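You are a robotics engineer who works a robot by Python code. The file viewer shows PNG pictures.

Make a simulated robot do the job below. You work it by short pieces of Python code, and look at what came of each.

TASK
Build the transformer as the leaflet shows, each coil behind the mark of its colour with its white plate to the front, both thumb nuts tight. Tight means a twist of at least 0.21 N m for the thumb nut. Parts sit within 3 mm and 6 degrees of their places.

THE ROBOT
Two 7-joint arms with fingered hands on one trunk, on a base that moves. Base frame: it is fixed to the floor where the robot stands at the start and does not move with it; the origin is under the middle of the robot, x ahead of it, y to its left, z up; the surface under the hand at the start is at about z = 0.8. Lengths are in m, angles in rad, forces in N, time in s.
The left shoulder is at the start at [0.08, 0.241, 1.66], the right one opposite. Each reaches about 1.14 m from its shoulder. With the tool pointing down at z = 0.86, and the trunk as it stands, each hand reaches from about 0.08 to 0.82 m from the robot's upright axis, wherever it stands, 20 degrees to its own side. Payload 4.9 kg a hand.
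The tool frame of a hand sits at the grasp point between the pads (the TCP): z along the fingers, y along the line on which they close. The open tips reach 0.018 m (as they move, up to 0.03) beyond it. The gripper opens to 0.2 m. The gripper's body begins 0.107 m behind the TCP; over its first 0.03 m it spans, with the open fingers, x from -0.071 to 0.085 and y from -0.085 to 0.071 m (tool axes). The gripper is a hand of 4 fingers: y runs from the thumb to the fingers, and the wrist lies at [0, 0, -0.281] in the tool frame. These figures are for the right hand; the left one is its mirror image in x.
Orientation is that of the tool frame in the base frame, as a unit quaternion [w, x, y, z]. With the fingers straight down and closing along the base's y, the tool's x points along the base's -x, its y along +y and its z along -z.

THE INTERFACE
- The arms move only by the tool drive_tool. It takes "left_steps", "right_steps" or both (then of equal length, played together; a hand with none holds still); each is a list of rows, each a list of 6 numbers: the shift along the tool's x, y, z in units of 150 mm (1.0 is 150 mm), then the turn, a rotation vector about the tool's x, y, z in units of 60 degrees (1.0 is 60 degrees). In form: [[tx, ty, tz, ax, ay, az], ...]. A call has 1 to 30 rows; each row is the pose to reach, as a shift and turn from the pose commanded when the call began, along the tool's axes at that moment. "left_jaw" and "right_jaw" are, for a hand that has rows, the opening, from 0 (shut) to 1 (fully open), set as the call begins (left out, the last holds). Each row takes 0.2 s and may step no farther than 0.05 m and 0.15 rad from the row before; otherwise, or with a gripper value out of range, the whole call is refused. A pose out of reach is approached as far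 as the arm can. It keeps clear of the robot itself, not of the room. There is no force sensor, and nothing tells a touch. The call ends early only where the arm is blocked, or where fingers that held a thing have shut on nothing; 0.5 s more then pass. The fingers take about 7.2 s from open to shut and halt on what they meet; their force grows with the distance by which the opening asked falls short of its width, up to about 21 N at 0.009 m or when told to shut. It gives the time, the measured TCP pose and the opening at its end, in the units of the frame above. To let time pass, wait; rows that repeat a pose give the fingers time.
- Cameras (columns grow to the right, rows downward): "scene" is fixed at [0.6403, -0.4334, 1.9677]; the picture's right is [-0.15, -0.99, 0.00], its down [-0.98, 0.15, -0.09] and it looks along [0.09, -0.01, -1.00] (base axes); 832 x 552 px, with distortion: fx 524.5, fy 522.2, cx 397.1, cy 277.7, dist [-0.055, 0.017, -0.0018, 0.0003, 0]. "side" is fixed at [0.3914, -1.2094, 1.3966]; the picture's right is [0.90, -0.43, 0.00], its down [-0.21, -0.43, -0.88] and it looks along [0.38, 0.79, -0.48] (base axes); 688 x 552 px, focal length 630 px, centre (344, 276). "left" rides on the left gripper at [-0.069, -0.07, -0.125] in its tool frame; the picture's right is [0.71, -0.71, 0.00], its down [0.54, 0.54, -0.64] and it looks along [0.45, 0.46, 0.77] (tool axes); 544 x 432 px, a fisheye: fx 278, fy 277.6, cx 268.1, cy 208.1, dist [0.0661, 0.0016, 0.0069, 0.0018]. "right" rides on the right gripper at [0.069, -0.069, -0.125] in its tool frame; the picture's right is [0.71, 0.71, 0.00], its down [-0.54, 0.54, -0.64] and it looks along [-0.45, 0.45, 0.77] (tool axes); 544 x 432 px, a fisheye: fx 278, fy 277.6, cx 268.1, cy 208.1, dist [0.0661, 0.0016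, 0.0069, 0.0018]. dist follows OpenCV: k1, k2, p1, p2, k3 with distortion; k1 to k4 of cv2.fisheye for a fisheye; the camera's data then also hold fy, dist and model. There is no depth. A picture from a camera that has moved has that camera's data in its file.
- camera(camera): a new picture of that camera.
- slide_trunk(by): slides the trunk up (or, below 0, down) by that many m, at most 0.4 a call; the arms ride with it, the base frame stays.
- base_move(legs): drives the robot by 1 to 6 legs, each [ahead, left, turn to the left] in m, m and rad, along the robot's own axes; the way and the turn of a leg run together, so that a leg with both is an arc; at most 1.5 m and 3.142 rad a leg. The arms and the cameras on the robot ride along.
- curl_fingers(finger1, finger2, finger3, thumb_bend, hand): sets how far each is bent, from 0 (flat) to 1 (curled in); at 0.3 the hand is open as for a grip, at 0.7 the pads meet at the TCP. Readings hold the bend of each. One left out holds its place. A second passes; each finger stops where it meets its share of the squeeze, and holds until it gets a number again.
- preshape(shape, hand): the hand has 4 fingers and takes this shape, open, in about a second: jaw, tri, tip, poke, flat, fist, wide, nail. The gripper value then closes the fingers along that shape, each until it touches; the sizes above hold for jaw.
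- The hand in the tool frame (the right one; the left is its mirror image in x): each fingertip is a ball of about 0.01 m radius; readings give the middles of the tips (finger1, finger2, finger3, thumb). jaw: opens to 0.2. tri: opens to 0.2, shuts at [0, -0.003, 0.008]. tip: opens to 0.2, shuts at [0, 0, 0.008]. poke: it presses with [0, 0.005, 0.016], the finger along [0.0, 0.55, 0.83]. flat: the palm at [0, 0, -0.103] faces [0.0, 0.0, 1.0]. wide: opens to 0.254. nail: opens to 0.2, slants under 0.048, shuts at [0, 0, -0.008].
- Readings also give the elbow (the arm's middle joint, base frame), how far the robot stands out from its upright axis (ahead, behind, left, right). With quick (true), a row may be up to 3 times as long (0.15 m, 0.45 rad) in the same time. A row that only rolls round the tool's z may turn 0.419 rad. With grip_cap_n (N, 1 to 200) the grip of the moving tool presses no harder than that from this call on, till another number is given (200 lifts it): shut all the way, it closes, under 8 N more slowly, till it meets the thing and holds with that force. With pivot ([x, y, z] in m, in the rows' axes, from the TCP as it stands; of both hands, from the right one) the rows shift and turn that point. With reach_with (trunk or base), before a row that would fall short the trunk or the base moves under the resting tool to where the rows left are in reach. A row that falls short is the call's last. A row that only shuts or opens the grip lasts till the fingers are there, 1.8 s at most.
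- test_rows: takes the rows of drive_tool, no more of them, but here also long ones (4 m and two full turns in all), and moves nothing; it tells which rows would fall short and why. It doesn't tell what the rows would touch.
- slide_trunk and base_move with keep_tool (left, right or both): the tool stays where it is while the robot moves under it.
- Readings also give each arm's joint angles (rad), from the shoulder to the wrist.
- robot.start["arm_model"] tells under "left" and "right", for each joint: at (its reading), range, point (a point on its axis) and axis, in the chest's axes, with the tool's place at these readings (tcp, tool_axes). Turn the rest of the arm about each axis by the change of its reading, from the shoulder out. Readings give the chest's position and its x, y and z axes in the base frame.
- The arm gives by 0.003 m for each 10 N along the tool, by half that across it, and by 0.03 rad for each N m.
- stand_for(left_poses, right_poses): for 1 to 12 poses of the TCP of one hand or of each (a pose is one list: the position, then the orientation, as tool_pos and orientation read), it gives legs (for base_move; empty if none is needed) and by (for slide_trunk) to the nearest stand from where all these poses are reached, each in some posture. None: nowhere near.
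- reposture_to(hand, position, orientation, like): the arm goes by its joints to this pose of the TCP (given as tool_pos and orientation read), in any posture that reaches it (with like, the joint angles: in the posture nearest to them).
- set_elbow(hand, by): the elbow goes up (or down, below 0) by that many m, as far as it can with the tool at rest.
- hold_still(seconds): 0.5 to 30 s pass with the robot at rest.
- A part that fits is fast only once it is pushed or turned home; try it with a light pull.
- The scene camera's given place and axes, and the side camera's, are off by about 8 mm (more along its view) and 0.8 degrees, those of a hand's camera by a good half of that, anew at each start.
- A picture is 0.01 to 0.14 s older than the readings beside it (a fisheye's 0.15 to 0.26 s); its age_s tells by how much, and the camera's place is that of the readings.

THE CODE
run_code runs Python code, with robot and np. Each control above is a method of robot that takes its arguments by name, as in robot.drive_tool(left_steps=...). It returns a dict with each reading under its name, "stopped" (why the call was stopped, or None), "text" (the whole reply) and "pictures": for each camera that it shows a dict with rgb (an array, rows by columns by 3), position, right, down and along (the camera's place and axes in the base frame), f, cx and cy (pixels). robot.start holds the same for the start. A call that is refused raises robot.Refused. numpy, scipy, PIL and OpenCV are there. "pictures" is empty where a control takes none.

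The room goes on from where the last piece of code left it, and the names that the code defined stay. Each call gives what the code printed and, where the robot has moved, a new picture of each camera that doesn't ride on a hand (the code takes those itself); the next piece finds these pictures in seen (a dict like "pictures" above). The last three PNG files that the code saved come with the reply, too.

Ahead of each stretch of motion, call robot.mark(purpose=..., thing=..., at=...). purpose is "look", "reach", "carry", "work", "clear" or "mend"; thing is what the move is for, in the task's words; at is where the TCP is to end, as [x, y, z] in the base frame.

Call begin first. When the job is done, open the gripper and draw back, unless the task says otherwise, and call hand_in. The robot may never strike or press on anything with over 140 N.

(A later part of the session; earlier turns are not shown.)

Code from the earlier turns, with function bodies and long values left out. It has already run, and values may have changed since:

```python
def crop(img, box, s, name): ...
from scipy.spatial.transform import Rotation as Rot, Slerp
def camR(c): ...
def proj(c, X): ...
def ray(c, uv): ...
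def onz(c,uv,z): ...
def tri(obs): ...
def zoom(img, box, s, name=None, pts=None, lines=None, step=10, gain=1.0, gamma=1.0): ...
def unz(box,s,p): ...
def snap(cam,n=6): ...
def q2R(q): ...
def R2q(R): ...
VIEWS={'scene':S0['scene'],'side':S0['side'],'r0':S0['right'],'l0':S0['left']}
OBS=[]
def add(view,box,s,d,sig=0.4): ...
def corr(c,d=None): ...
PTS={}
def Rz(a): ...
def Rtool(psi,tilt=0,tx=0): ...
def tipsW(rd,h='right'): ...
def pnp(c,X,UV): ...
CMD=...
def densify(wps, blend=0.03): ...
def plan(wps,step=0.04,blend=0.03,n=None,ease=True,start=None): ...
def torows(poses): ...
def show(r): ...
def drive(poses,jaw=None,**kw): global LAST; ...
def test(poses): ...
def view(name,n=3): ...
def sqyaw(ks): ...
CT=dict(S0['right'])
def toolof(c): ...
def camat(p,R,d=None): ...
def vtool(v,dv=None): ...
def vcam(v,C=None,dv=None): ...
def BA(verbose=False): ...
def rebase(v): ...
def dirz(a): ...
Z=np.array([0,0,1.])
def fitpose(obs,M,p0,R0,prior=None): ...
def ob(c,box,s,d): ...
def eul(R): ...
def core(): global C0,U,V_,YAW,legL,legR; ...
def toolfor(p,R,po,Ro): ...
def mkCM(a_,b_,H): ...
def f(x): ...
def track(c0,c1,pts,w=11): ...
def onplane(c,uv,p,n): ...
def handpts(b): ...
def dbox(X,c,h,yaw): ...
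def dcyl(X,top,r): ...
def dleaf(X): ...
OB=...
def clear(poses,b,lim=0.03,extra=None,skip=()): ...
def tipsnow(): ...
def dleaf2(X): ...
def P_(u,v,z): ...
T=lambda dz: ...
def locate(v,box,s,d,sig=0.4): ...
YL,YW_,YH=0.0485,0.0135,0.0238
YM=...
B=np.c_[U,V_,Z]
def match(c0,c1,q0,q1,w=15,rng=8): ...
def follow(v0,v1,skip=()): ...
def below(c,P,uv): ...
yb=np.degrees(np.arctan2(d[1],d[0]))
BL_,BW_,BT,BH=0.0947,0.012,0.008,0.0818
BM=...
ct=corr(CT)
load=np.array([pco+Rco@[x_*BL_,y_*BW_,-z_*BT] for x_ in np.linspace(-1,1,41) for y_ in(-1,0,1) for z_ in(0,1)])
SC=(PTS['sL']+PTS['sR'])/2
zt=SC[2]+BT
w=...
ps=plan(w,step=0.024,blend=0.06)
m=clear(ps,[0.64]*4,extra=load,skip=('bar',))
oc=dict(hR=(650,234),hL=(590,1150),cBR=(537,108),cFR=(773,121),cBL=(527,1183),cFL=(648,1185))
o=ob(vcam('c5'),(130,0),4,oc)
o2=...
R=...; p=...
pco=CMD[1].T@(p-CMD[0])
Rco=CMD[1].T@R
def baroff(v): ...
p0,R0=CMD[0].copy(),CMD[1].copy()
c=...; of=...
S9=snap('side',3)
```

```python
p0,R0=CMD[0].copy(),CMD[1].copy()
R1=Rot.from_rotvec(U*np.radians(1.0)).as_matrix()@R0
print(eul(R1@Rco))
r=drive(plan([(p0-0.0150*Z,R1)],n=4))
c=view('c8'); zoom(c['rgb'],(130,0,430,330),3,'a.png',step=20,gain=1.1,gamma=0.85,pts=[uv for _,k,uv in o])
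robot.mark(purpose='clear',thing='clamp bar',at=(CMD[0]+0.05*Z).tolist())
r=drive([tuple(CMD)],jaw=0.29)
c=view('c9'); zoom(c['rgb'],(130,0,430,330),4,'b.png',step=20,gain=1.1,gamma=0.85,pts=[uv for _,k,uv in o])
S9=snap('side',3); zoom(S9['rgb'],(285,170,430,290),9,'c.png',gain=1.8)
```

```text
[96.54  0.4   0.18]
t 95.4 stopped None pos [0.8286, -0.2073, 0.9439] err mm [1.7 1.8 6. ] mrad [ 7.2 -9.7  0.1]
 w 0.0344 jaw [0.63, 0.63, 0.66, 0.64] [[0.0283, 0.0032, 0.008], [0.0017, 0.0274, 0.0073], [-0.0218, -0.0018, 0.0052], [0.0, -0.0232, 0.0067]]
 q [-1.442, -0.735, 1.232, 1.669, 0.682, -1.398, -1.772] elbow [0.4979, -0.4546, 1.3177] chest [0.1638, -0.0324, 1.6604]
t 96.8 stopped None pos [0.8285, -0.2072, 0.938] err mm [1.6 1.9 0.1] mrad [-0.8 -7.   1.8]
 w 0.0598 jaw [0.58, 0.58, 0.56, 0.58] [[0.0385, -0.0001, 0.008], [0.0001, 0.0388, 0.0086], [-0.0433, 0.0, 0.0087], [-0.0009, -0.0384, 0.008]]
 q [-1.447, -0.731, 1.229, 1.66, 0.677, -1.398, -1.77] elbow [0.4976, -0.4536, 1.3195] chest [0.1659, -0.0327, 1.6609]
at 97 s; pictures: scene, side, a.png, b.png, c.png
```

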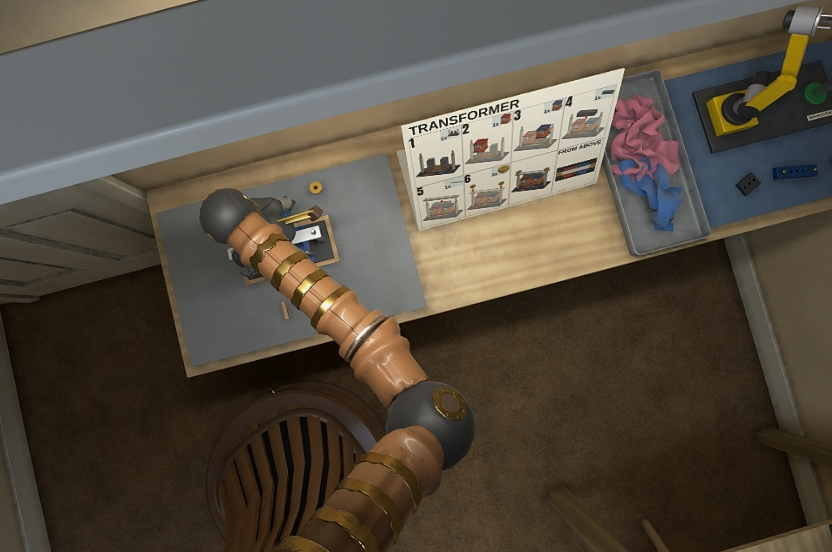

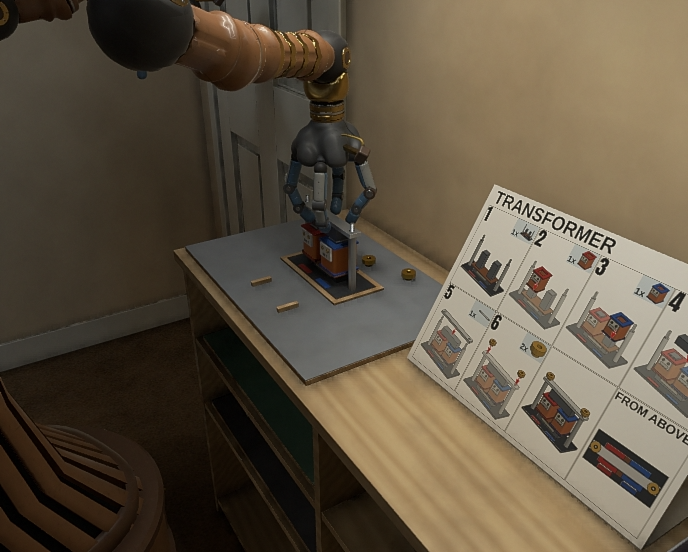

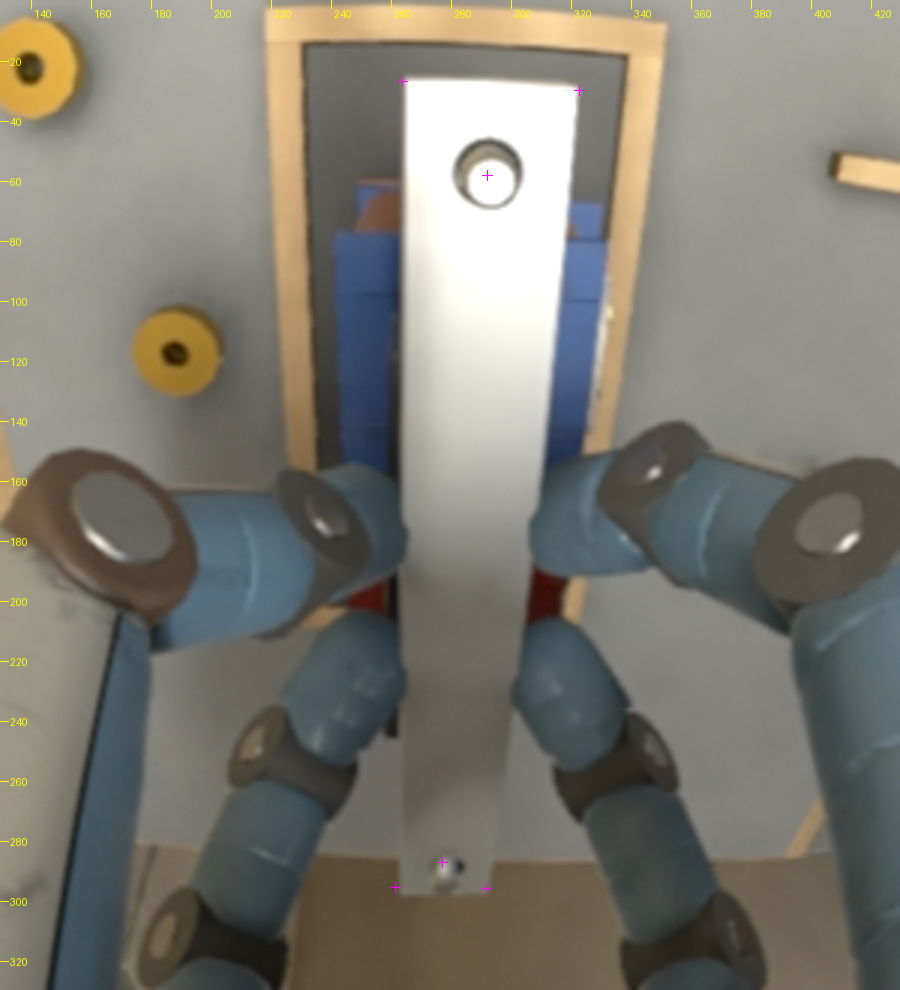

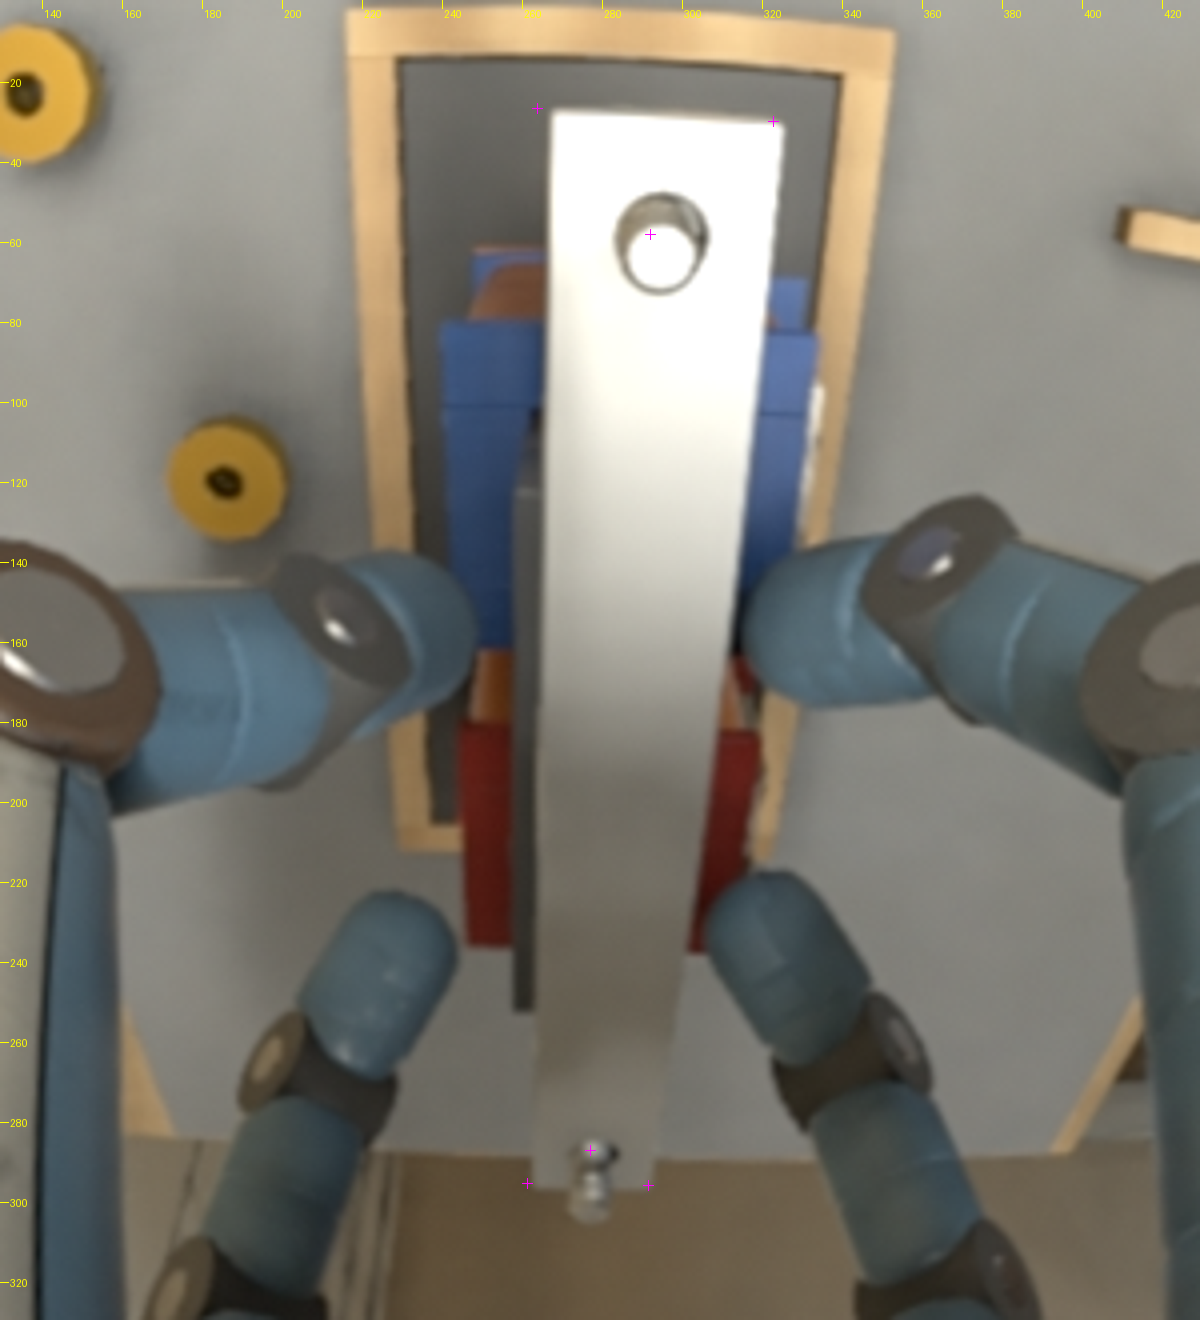

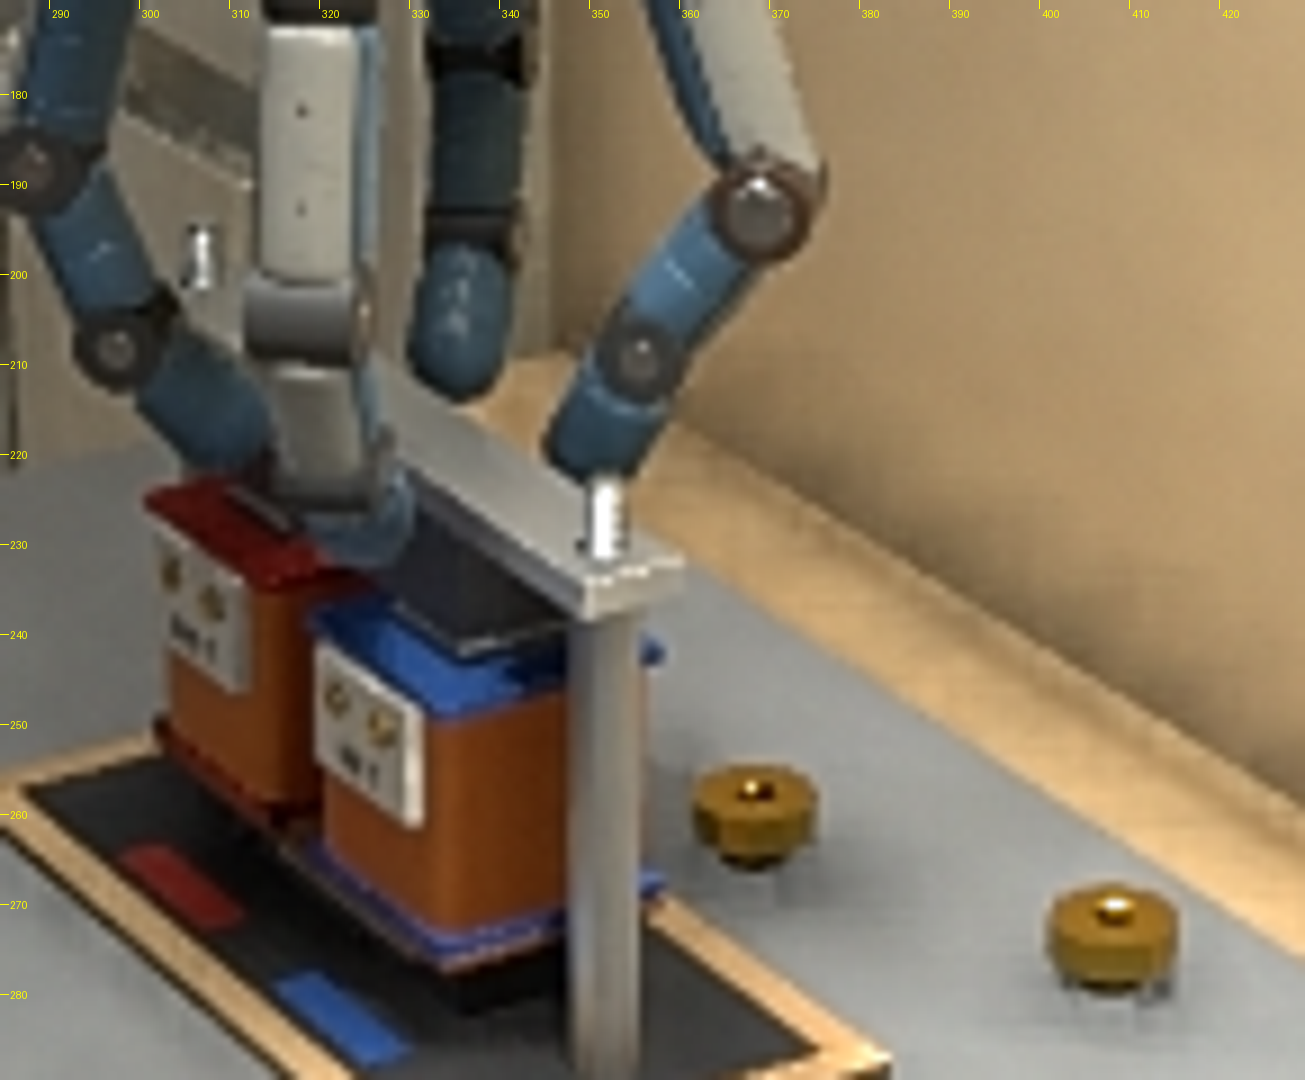

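```python
locate('c9',(130,0),4,dict(foBR=(344,10),foFR=(897,31),fiBR=(396,57),fiFR=(843,73),n2=(25,95),n1=(225,482),foBL=(398,853),fiBL=(430,824),matFL=(1053,1153),sR=(661,257),sL=(592,1211)))
cc=vcam('c9')
for q in [(515,490),(513,1012)]: print('yoke corner',(onz(cc,unz((130,0),4,q),C0[2]+0.0243)-C0)@B*1000)
p,R=fitpose(ob(cc,(130,0),4,dict(hR=(662,240),cBR=(551,112),cFR=(785,125),cBL=(531,1189),cFL=(653,1191))),BM,SC-0.015*Z,Rz(YAW+90),prior=np.array([1,1,1,.03,.03,1])); print('bar',(p-C0)@B*1000,eul(R))
zoom(VIEWS['c9']['rgb'],(230,95,290,135),14,'a.png',gain=1.5)
zoom(VIEWS['y7']['rgb'],(230,95,290,135),14,'b.png',gain=1.5)
zoom(S9['rgb'],(300,215,360,255),16,'c.png',gain=2.5,pts=[proj(vcam('side'),C0+YH*Z+Rz(YAW+90)@YM[k])[0] for k in ['bS','bW']])
```

```text
c9 dv [-0.1  0.7 -1.1 -0.4 -3.7 -1.8] res [[-0.1, -0.0], [-0.1, -0.4], [0.2, 0.3], [-0.3, 0.6], [-0.1, -0.5], [-0.0, 0.6], [0.6, -0.7], [0.4, 0.1], [-0.5, -0.2], [0.1, -0.2], [-0.2, 0.4]]
yoke corner [ 14.7709532  -47.82964557  24.3       ]
yoke corner [15.50370191 50.06945831 24.3       ]
res [[-0.0, -0.2], [-0.1, 0.2], [0.1, 0.0], [0.6, 0.0], [-0.6, 0.0]] sd [ 0.1  0.1  0.5  4.9 16.4  1.2]
bar [-0.88554156  0.82962738 32.70008044] [96.36 -0.11 -0.35]
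at 97 s; pictures: a.png, b.png, c.png
```

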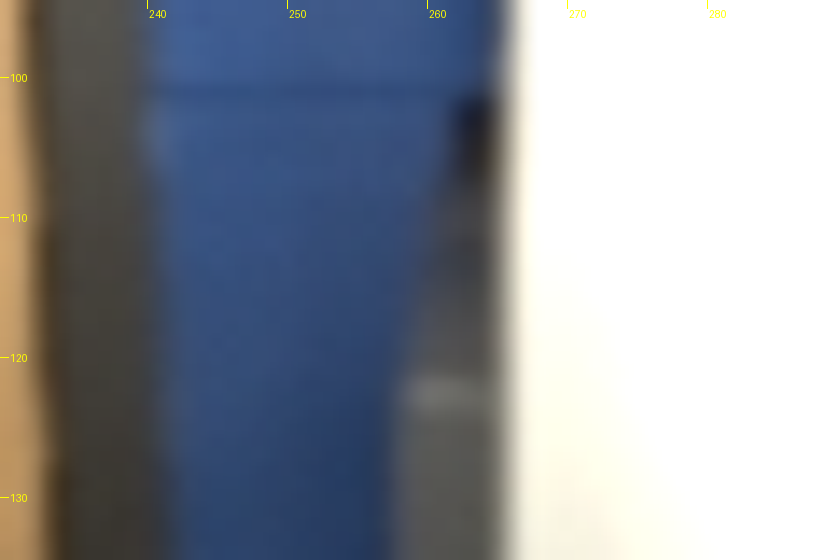

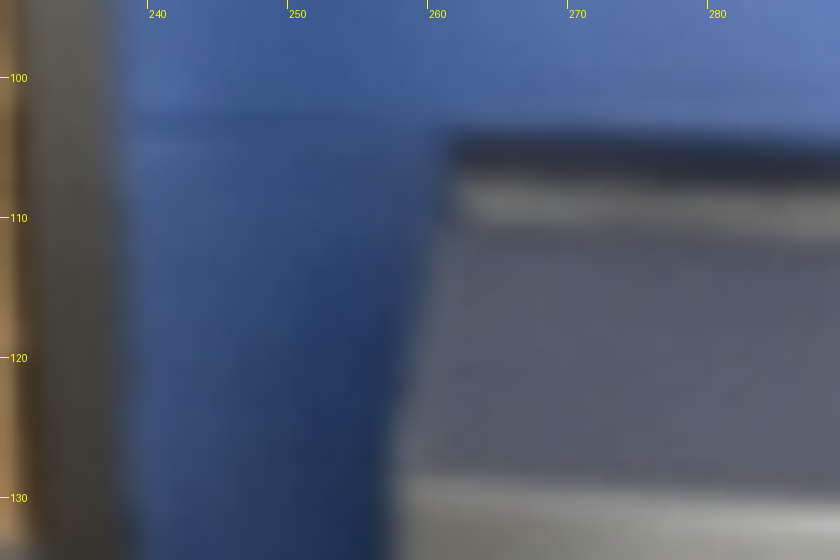

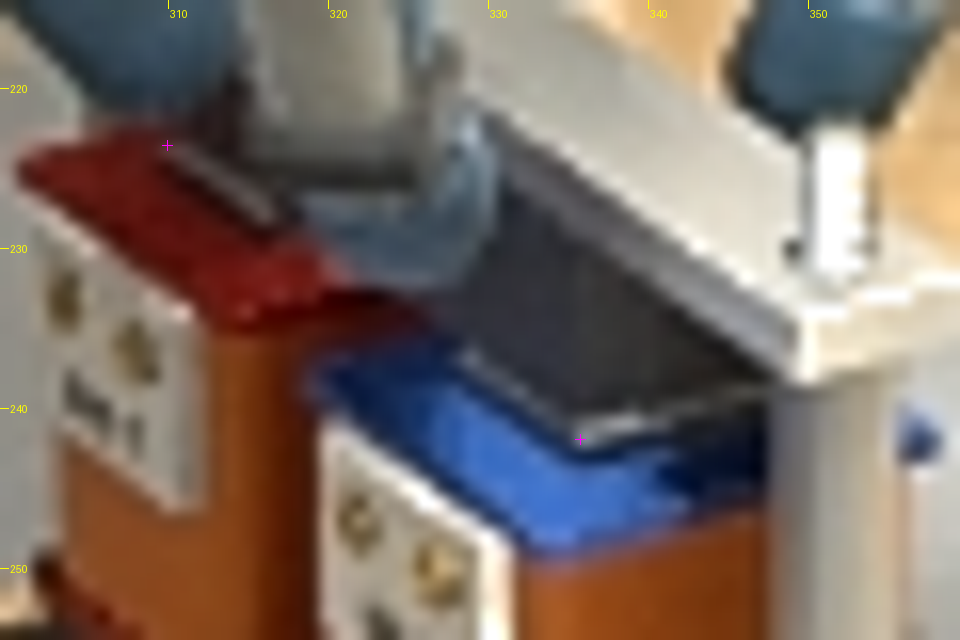

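```python
OBS[:]=[o_ for o_ in OBS if o_[0] not in('c6','c7','y6','y7','c2','b6','b7','b9','r1','r3','r7')]
BA(); core(); B=np.c_[U,V_,Z]
cs=vcam('scene')
for uf in (0.045,0.055,0.065): print(uf,[np.round(onplane(cs,unz((0,0),3,q),C0+uf*U,U)[2],3) for q in [(0,613),(1260,285)]])
print('wall',[(onz(cs,unz((0,0),3,q),0.802)-C0)@U for q in [(440,572),(1200,378)]])
print('n1',(PTS['n1']-C0)@B,'n2',(PTS['n2']-C0)@B,PTS['n2'])
cc=vcam('c5'); print('nut dia',np.linalg.norm(onz(cc,unz((130,0),4,(77,33)),PTS['n2'][2])-onz(cc,unz((130,0),4,(78,158)),PTS['n2'][2])),'hole',np.linalg.norm(onz(cc,unz((130,0),4,(77,76)),PTS['n2'][2])-onz(cc,unz((130,0),4,(77,114)),PTS['n2'][2])))
OB['bar']=lambda X:dbox(X,C0+.0285*Z,np.array([.012,.095,.004]),YAW)
rebase('c9')
Rg=Rtool(YAW+45+25); pg=PTS['n2']-0.005*Z+0.008*Z
p0=CMD[0].copy()
ps=plan([(p0+0.034*Z,CMD[1]),(P_(0.06,-0.02,0.966),Rtool(YAW+50)),(pg+0.095*Z,Rg),(pg+0.03*Z,Rg)],step=0.028,blend=0.02)
print(len(ps)); clear(ps[1:],[0.59]*4,lim=0.05); clear([ps[-1],(pg,Rg)],[0.61]*4,lim=0.05); test(ps+[(pg,Rg)])
```

```text
scene [ 1.8  3.1 -0.8 11.8  5.5  7.6] +- [2.9 3.  1.8 2.6 2.6 1.5]
side [-1.7 -1.7  6.7 -3.7  6.8  1.9] +- [1.7 1.5 1.9 1.3 1.5 1.2]
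right [-6.1 -5.1  2.6 -2.3  3.6  1.5] +- [0.3 0.3 0.4 0.9 1.2 1.2]
scene rms 0.21 [] 
r0 rms 0.32 [('sR', [0.2, 1.0])] [-0.8 -0.5  0.3 -0.6  0.9  0.9]
side rms 0.35 [('riS', [-1.3, 0.2]), ('riN', [1.2, 0.5])] 
l0 rms 0.3 [] 
r2 rms 0.21 [] [-0.  -0.9 -1.5  0.2 -0.1  0.3]
r9 rms 0.29 [] [-0.4  0.2  1.1 -1.7 -1.1 -0.4]
r13 rms 0.31 [] [ 0.2 -0.4 -0.9 -0.7 -1.5  1.8]
r11 rms 0.4 [('fiFR', [-1.0, 0.6])] [ 0.5 -0.4  0.6 -1.9 -0.8 -0.7]
b1 rms 0.24 [] [-0.1 -0.1 -0.1 -0.2 -0.  -1.1]
b2 rms 0.26 [] [ 0.5  0.6 -0.1  0.7 -0.7 -0.1]
b5 rms 0.38 [] [-0.3  2.4  0.   1.5  0.7  1.4]
y1 rms 0.29 [] [-1.3  0.3 -0.  -0.4 -0.2  1.7]
y2 rms 0.23 [] [0.1 0.5 2.  1.1 0.2 0.2]
y5 rms 0.35 [] [ 1.  -0.6 -0.   0.5  2.4  0. ]
c1 rms 0.17 [] [-0.4 -0.4  0.5 -1.2  0.1 -0.8]
c5 rms 0.19 [] [ 0.4  0.5 -0.3 -1.8 -0.3 -0.4]
c9 rms 0.3 [] [-0.2  0.4 -0.7 -0.1 -2.1 -1.1]
tips [[-0.2, -0.5], [-0.6, -1.6], [1.5, -0.2], [-0.1, -0.6], [-0.9, -0.0], [1.0, 2.8], [0.3, -0.2], [-0.7, -0.2], [-0.0, 3.0], [-1.1, 2.9]]
legs [ 0.821  -0.1731  0.9022] [ 0.829  -0.2427  0.9022] studs [ 0.8159 -0.1264  0.9484] [ 0.8341 -0.2889  0.9486] yaw 6.49
0.045 [np.float64(1.358), np.float64(1.355)]
0.055 [np.float64(1.334), np.float64(1.331)]
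0.065 [np.float64(1.31), np.float64(1.307)]
wall [np.float64(0.2194972904042683), np.float64(0.21666130216492058)]
n1 [ 0.08543221 -0.00898129 -0.0749708 ] n2 [ 0.11826664 -0.09674579 -0.07502937] [ 0.95342228 -0.29062191  0.82715784]
nut dia 0.028253089793177477 hole 0.008582740861978145
rebase [ 0.4 -0.1  0.1] [-1.  -5.9  0.2]
11
{'mat': (31.1, 'f1', 9), 'wall': (14.5, 'th', 7), 'shelf': (26.4, 'wrist', 1.5), 'postR': (27.5, 'f1', 1.5), 'red': (45.0, 'f2', 2.5), 'legR': (30.2, 'f2', 9), 'frame': (35.5, 'f2', 9), 'blue': (11.0, 'f2', 9), 'yoke': (21.8, 'f2', 1.5), 'bar': (13.8, 'f2', 1.5), 'n1': (49.4, 'f3', 9), 'n2': (22.9, 'f2', 9)}
{'mat': (1.4, 'f1', 1), 'wall': (16.4, 'th', 0), 'postR': (31.6, 'f2', 0), 'legR': (31.3, 'f2', 0.25), 'frame': (21.1, 'f2', 1), 'blue': (10.3, 'f2', 0.5), 'yoke': (31.4, 'f2', 0), 'bar': (29.0, 'f2', 0), 'n1': (41.1, 'f3', 1), 'n2': (7.0, 'f1', 1)}
right hand would fall short: row 12 (row 12: joint 1 at its end (1 is at the shoulder); short by 0.023 m and 0.0 rad; another posture of the arm reaches the last pose; with reach_with the robot looks for a place from which the rows are in reach)
right fingertips at the last pose, as now bent (base frame): [[0.944, -0.328, 0.821], [0.915, -0.281, 0.822], [0.963, -0.247, 0.821], [0.99, -0.299, 0.821]]
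at 97 s; pictures: scene, side
```

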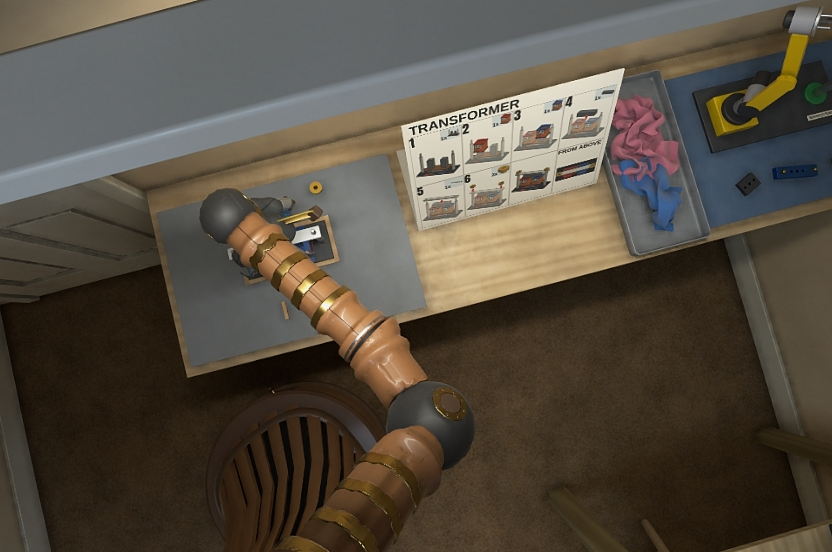

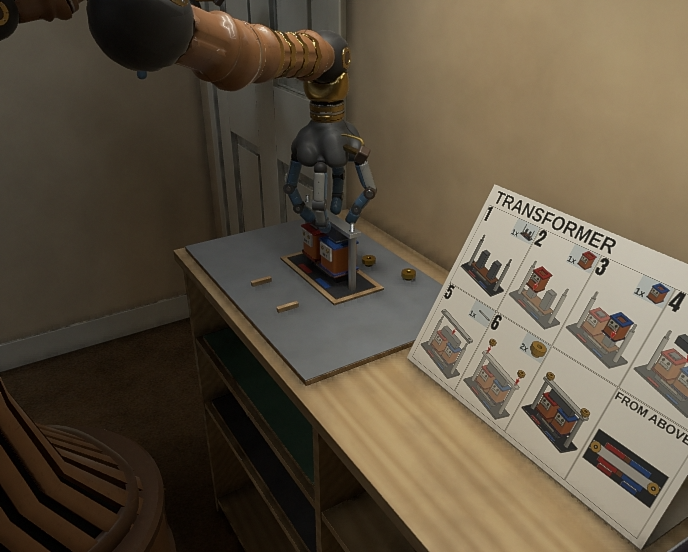

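```python
for psi in (YAW+45,YAW+30,YAW-45):
    Rg=Rtool(psi)
    ps=plan([(p0+0.036*Z,CMD[1]),(P_(0.065,-0.02,0.968),Rtool(YAW+45)),(pg+0.095*Z,Rg),(pg+0.03*Z,Rg)],step=0.028,blend=0.02)
    print(psi,len(ps)); test(ps+plan([(pg,Rg)],n=4,start=ps[-1]))
```

```text
51.48547408439652 11
right hand would fall short: row 13, 14, 15 (row 13: joint 1 at its end (1 is at the shoulder); short by 0.009 m and 0.0 rad; another posture of the arm reaches the last pose; with reach_with the robot looks for a place from which the rows are in reach)
right fingertips at the last pose, as now bent (base frame): [[0.929, -0.321, 0.822], [0.923, -0.266, 0.822], [0.98, -0.256, 0.821], [0.983, -0.314, 0.821]]
36.48547408439652 11
right hand would fall short: row 13, 14, 15 (row 13: joint 1 at its end (1 is at the shoulder); short by 0.009 m and 0.0 rad; another posture of the arm reaches the last pose; with reach_with the robot looks for a place from which the rows are in reach)
right fingertips at the last pose, as now bent (base frame): [[0.922, -0.313, 0.822], [0.93, -0.259, 0.822], [0.988, -0.264, 0.821], [0.976, -0.321, 0.821]]
-38.51452591560348 26
right hand would fall short: row 28, 29, 30 (row 28: joint 1 at its end (1 is at the shoulder); short by 0.008 m and 0.0 rad; another posture of the arm reaches the last pose; with reach_with the robot looks for a place from which the rows are in reach)
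right fingertips at the last pose, as now bent (base frame): [[0.923, -0.266, 0.822], [0.977, -0.26, 0.822], [0.987, -0.317, 0.82], [0.929, -0.32, 0.822]]
at 97 s; pictures: scene, side
```

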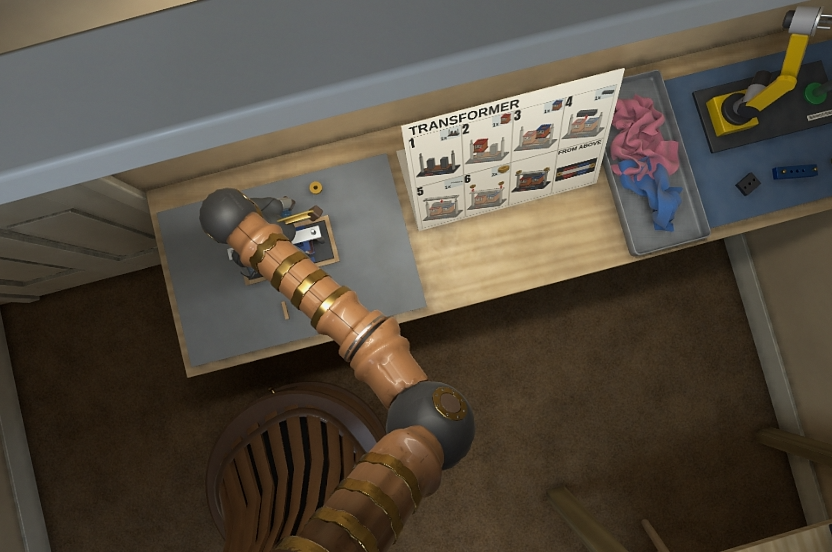

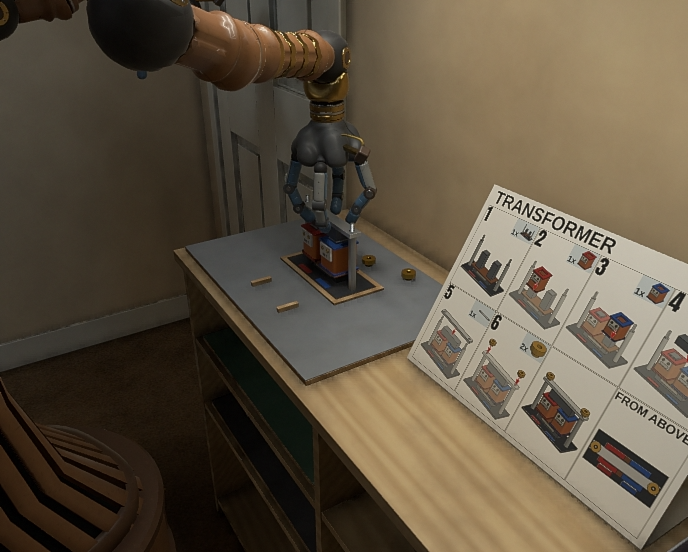

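```python
Rg=Rtool(YAW+45+10)
ps=plan([(p0+0.036*Z,CMD[1]),(P_(0.065,-0.03,0.968),Rtool(YAW+49)),(pg+0.115*Z,Rg)],step=0.028,blend=0.02)
m=clear(ps[1:]+[(pg+0.03*Z,Rg)],[0.59]*4,lim=0.03)
robot.mark(purpose='reach',thing='thumb nut',at=pg.tolist())
if m>0.01:
    r=drive(ps)
    if not r['stopped'] and np.linalg.norm(r['right_tool_pos']-CMD[0])<0.006:
        r=robot.slide_trunk(by=-0.085); LAST=r; CMD[0]=CMD[0]-0.085*Z; show(r)
    c=view('n2a'); zoom(c['rgb'],(0,0,544,432),3,'a.png',step=20,gain=1.2)
```

```text
{'wall': (23.3, 'th', 6), 'shelf': (23.3, 'wrist', 1.75), 'postR': (25.5, 'f1', 1.5), 'blue': (16.9, 'f2', 7), 'yoke': (24.8, 'f2', 1.5), 'bar': (16.6, 'f2', 1.5), 'n2': (22.9, 'f1', 7)}
t 98.9 stopped None pos [0.9533, -0.2892, 0.9444] err mm [-0.1  1.4 -0.8] mrad [6.6 8.6 0.2]
 w 0.059 jaw [0.58, 0.58, 0.58, 0.58] [[0.0385, -0.0001, 0.008], [0.0001, 0.0388, 0.0086], [-0.0386, -0.0004, 0.0082], [-0.0009, -0.0384, 0.008]]
 q [-1.709, -0.857, 1.482, 1.258, 0.902, -1.302, -2.169] elbow [0.5886, -0.4407, 1.3646] chest [0.1658, -0.0335, 1.6578]
t 100.5 stopped None pos [0.9527, -0.2904, 0.8593] err mm [-0.7  0.2 -0.9] mrad [ 5.9  5.8 -2.6]
 w 0.059 jaw [0.58, 0.58, 0.58, 0.58] [[0.0385, -0.0001, 0.008], [0.0001, 0.0388, 0.0086], [-0.0386, -0.0004, 0.0082], [-0.0009, -0.0384, 0.008]]
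 q [-1.707, -0.855, 1.48, 1.258, 0.901, -1.3, -2.168] elbow [0.5886, -0.4412, 1.2771] chest [0.166, -0.0329, 1.576]
at 100 s; pictures: scene, side, a.png
```

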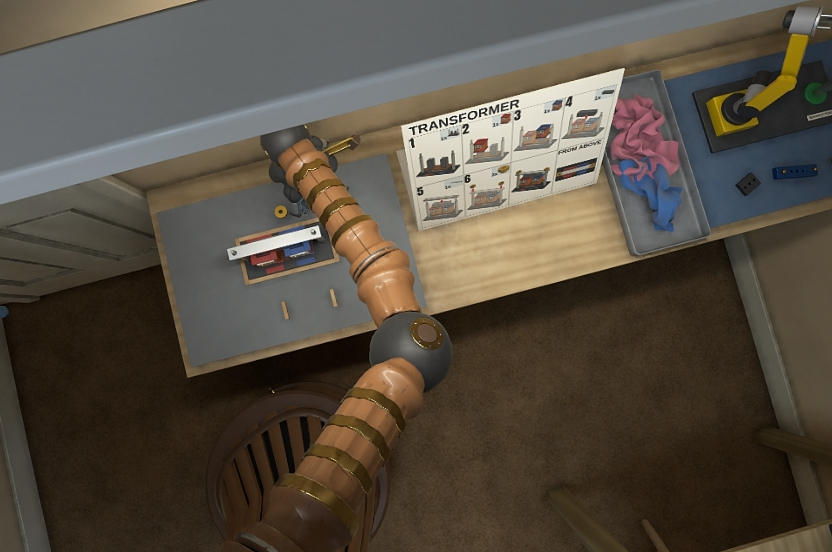

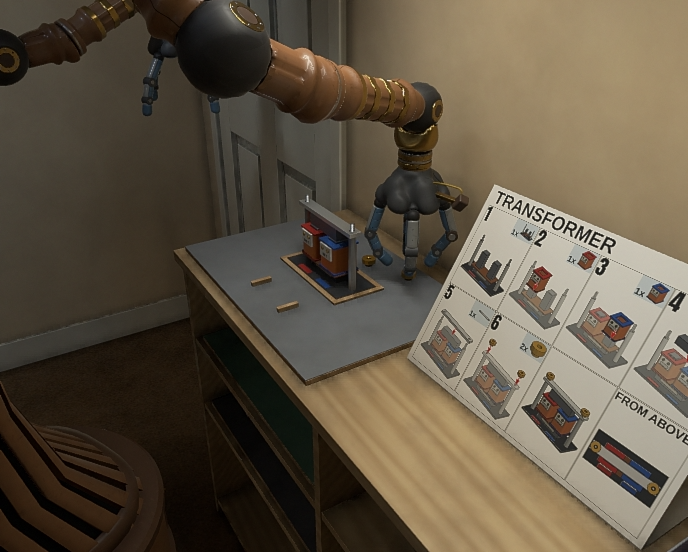

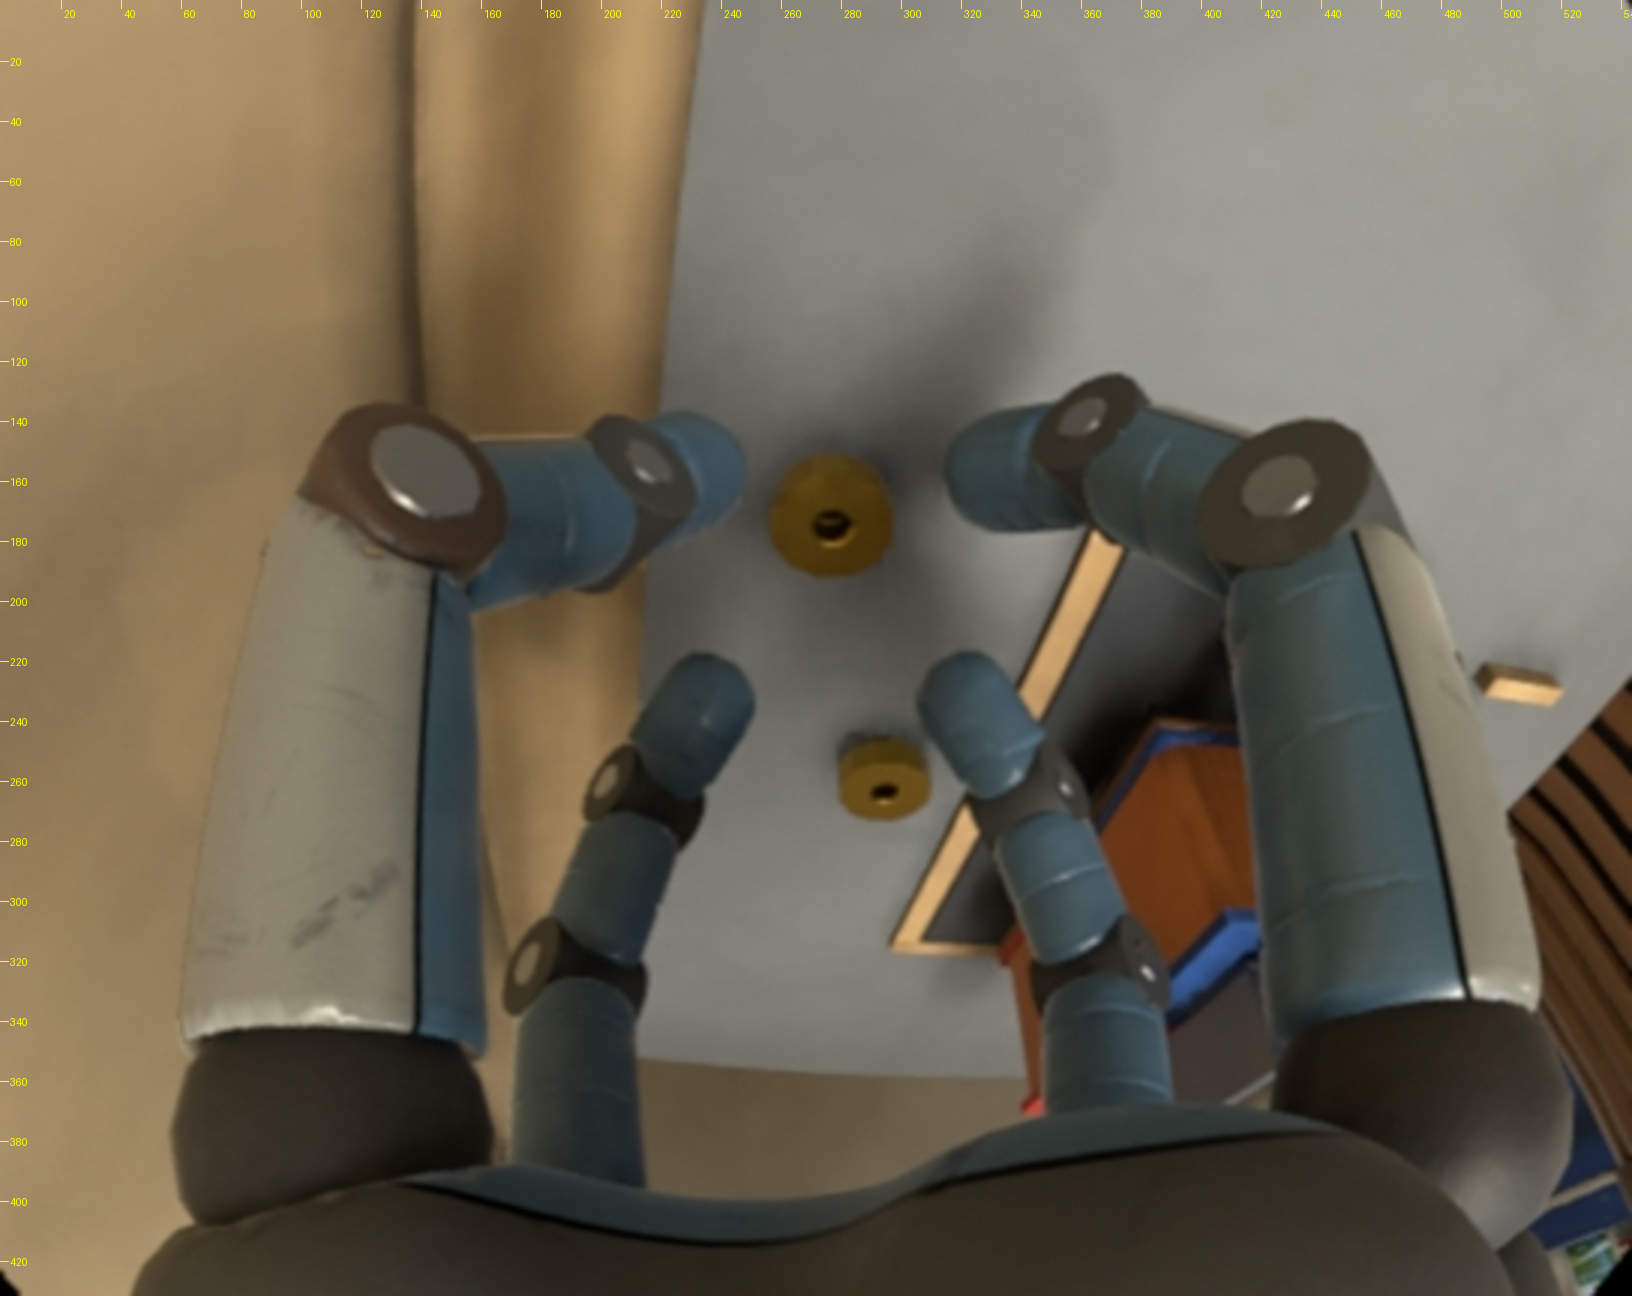

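```python
locate('n2a',(0,0),3,dict(n2=(831,528),n1=(884,794),foBL=(889,951),fiBL=(920,940),fiBR=(1123,549)),0.5)
rebase('n2a')
pg=PTS['n2']-0.005*Z+0.008*Z
ps=plan([(pg,Rg)],n=4); test(ps)
r=drive(ps,jaw=0.2)
c=view('n2b'); zoom(c['rgb'],(170,100,390,340),5,'a.png',step=20,gain=1.5,pts=proj(vcam('n2b'),[PTS[k] for k in ['n1','n2']]))
T9=snap('scene',3); zoom(T9['rgb'],(215,205,345,295),10,'c.png',gain=1.2)
```

```text
n2a dv [-0.7 -0.5  0.7  1.1 -0.7 -2.2] res [[0.1, 0.5], [0.2, -0.3], [0.1, -0.0], [-0.6, 0.4], [0.2, -0.5]]
rebase [-1.  -0.7  0. ] [ 3.7  3.7 -3.3]
every row is in reach
right fingertips at the last pose, as now bent (base frame): [[0.935, -0.324, 0.821], [0.919, -0.271, 0.821], [0.972, -0.255, 0.821], [0.987, -0.308, 0.821]]
t 101.7 stopped None pos [0.9542, -0.2899, 0.8302] err mm [0.8 0.7 0. ] mrad [-3.4 -2.  -2.6]
 w 0.0419 jaw [0.64, 0.63, 0.64, 0.62] [[0.0271, 0.0002, 0.0053], [-0.001, 0.0282, 0.0065], [-0.027, 0.0, 0.0053], [0.0003, -0.0276, 0.007]]
 q [-1.744, -0.836, 1.475, 1.178, 0.888, -1.239, -2.183] elbow [0.5915, -0.4267, 1.2717] chest [0.166, -0.0326, 1.576]
at 102 s; pictures: scene, side, a.png, c.png
```

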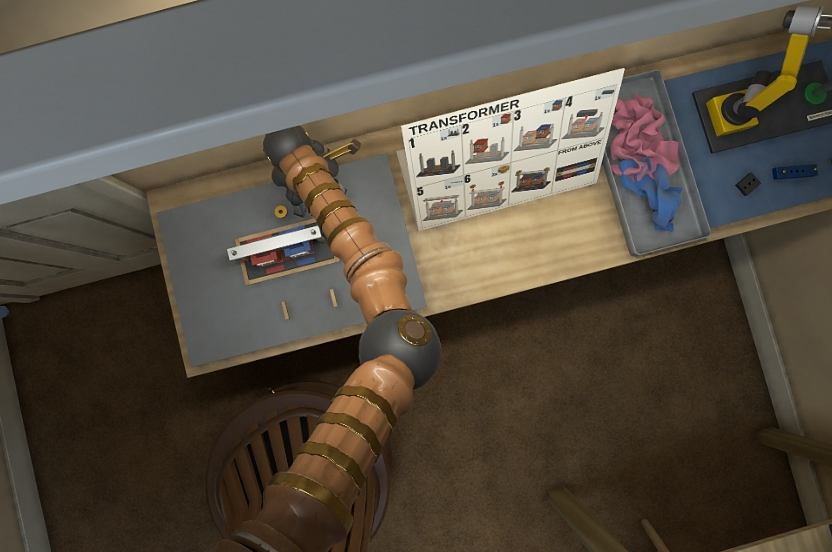

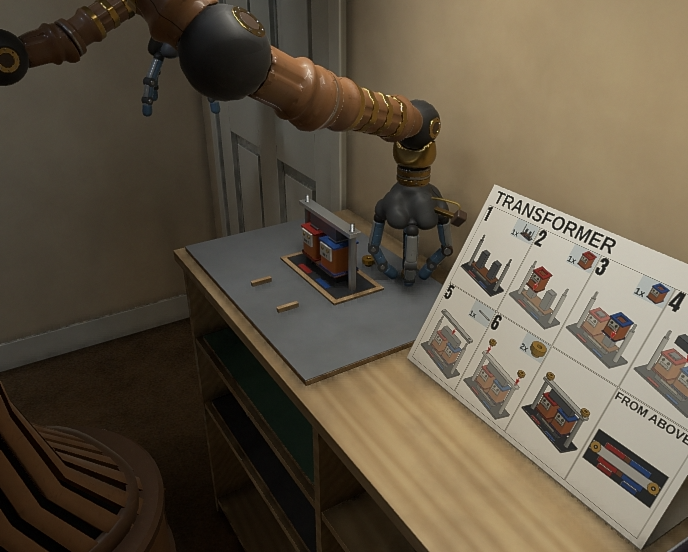

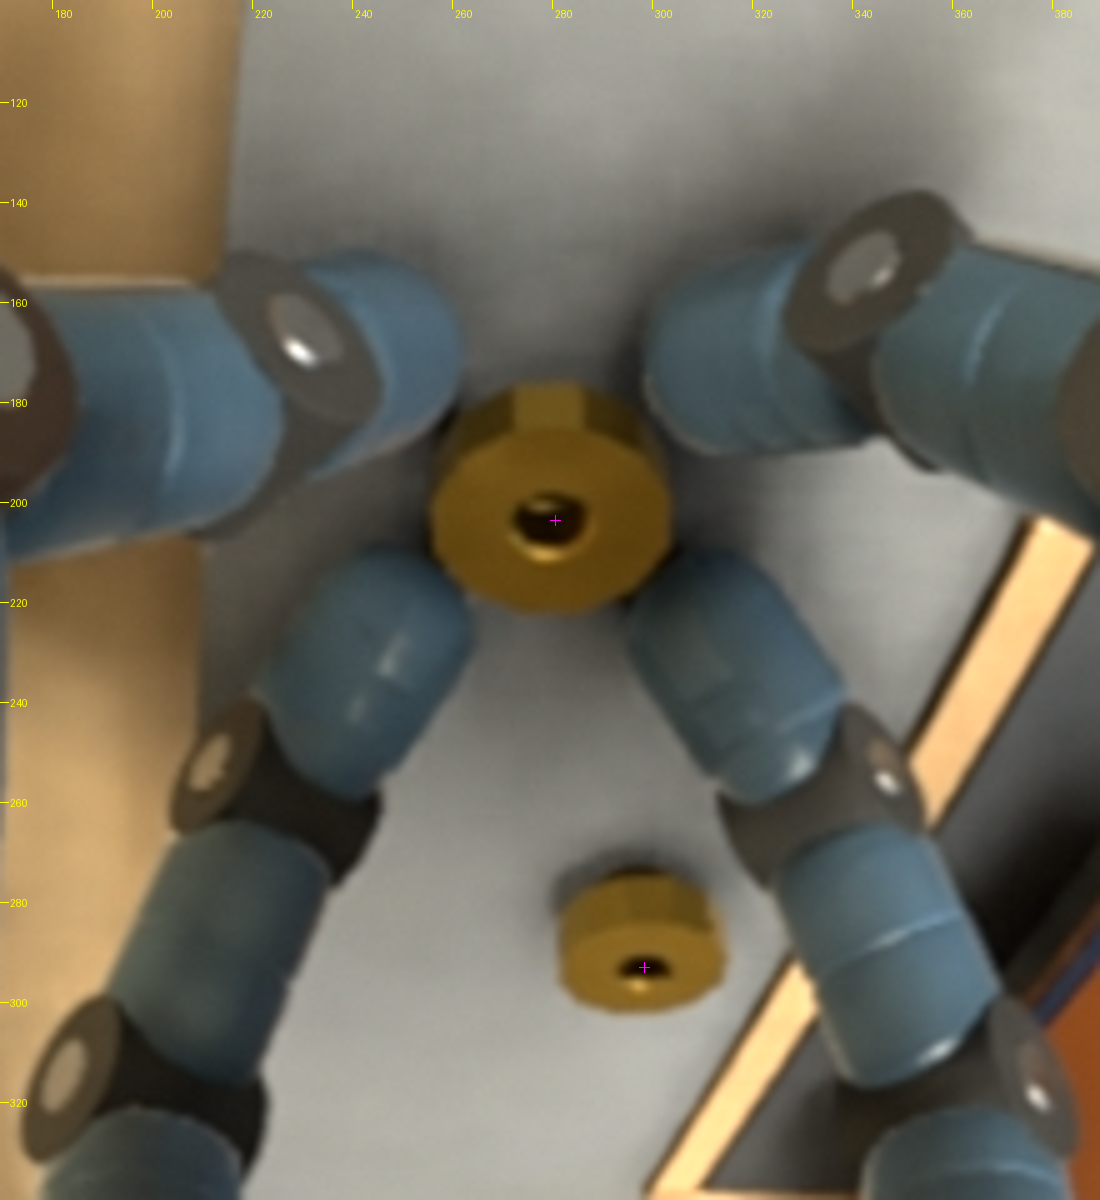

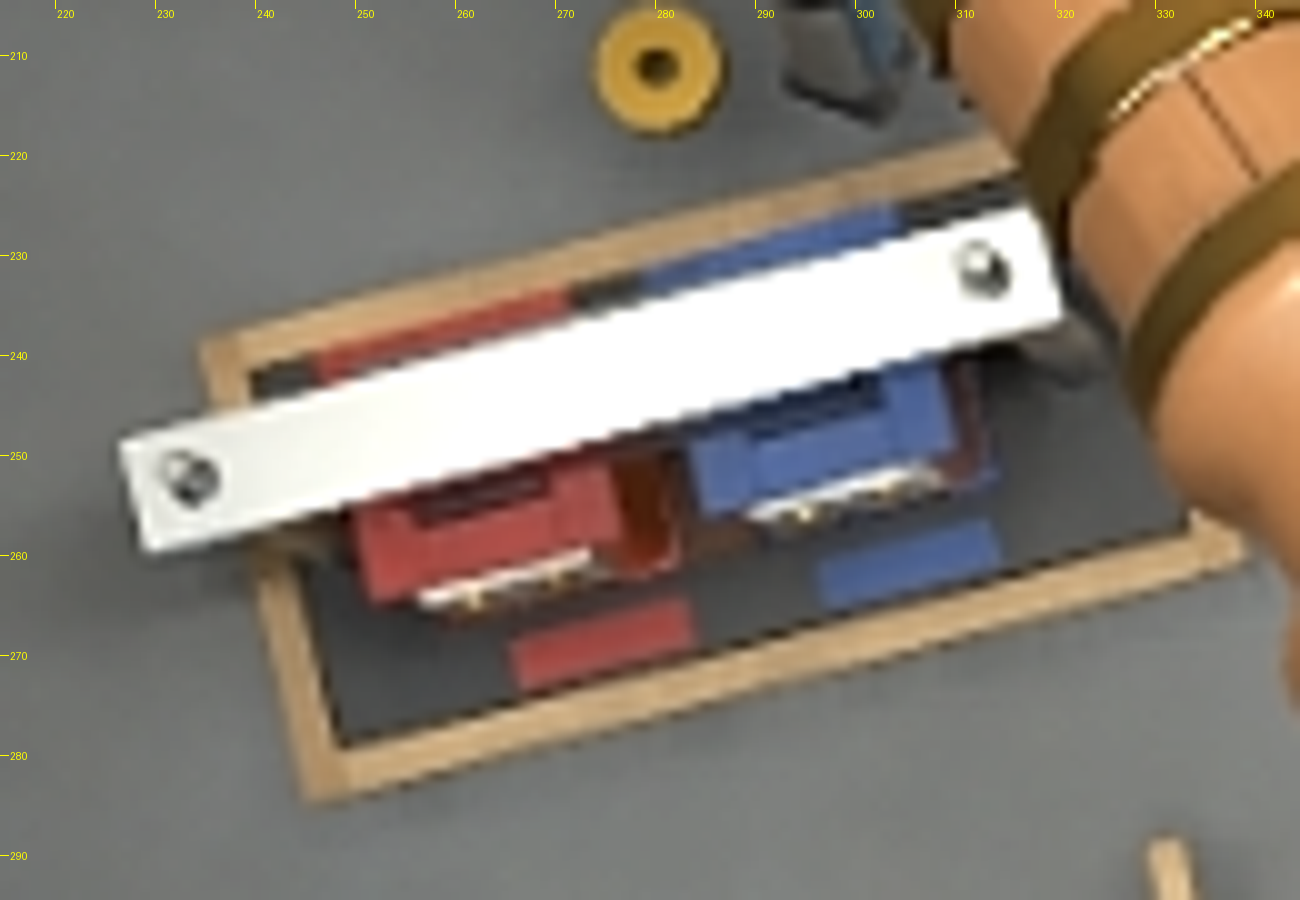

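```python
Rg=Rtool(YAW+40); pg2=CMD[0]+0.0018*Z+0.0004*U
r=drive(plan([(pg2,Rg)],n=2))
r=drive([tuple(CMD)],jaw=0.0,grip_cap_n=10)
c=view('n2c'); zoom(c['rgb'],(200,130,360,280),6,'a.png',step=20,gain=1.5)
if 0.02<r['right_width']<0.034:
    robot.mark(purpose='carry',thing='thumb nut',at=(PTS['sL']+0.02*Z).tolist())
    r=drive([(CMD[0]+z*Z,CMD[1]) for z in (0.008,0.018,0.032)])
    c=view('n2d'); zoom(c['rgb'],(230,155,330,245),12,'b.png',step=10,gain=1.7)
```

```text
t 102.6 stopped None pos [0.954, -0.2886, 0.8323] err mm [0.2 2.  0.3] mrad [0. 0. 5.]
 w 0.0393 jaw [0.61, 0.62, 0.61, 0.62] [[0.031, 0.0001, 0.0092], [-0.0004, 0.03, 0.0089], [-0.0313, -0.0002, 0.0079], [-0.0004, -0.0305, 0.0092]]
 q [-1.742, -0.812, 1.515, 1.18, 0.859, -1.265, -1.948] elbow [0.5859, -0.4258, 1.2643] chest [0.1652, -0.0341, 1.5755]
t 104.0 stopped None pos [0.9535, -0.2905, 0.8318] err mm [-0.3  0.1 -0.2] mrad [-0.8  1.8  5. ]
 w 0.0244 jaw [0.66, 0.66, 0.66, 0.65] [[0.0209, -0.0004, 0.008], [-0.0002, 0.0205, 0.0076], [-0.0208, 0.0004, 0.0078], [0.0002, -0.021, 0.008]]
 q [-1.742, -0.812, 1.515, 1.176, 0.86, -1.265, -1.95] elbow [0.5859, -0.4258, 1.2643] chest [0.1654, -0.0345, 1.5755]
t 105.0 stopped None pos [0.953, -0.2894, 0.8634] err mm [-0.8  1.2 -0.6] mrad [0. 0. 5.]
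 w 0.0245 jaw [0.66, 0.66, 0.66, 0.65] [[0.0209, -0.0004, 0.008], [-0.0002, 0.0205, 0.0076], [-0.0208, 0.0004, 0.0078], [0.0002, -0.021, 0.008]]
 q [-1.702, -0.826, 1.524, 1.269, 0.853, -1.333, -1.927] elbow [0.5824, -0.4359, 1.2699] chest [0.1657, -0.0351, 1.5736]
at 105 s; pictures: scene, side, a.png, b.png
```

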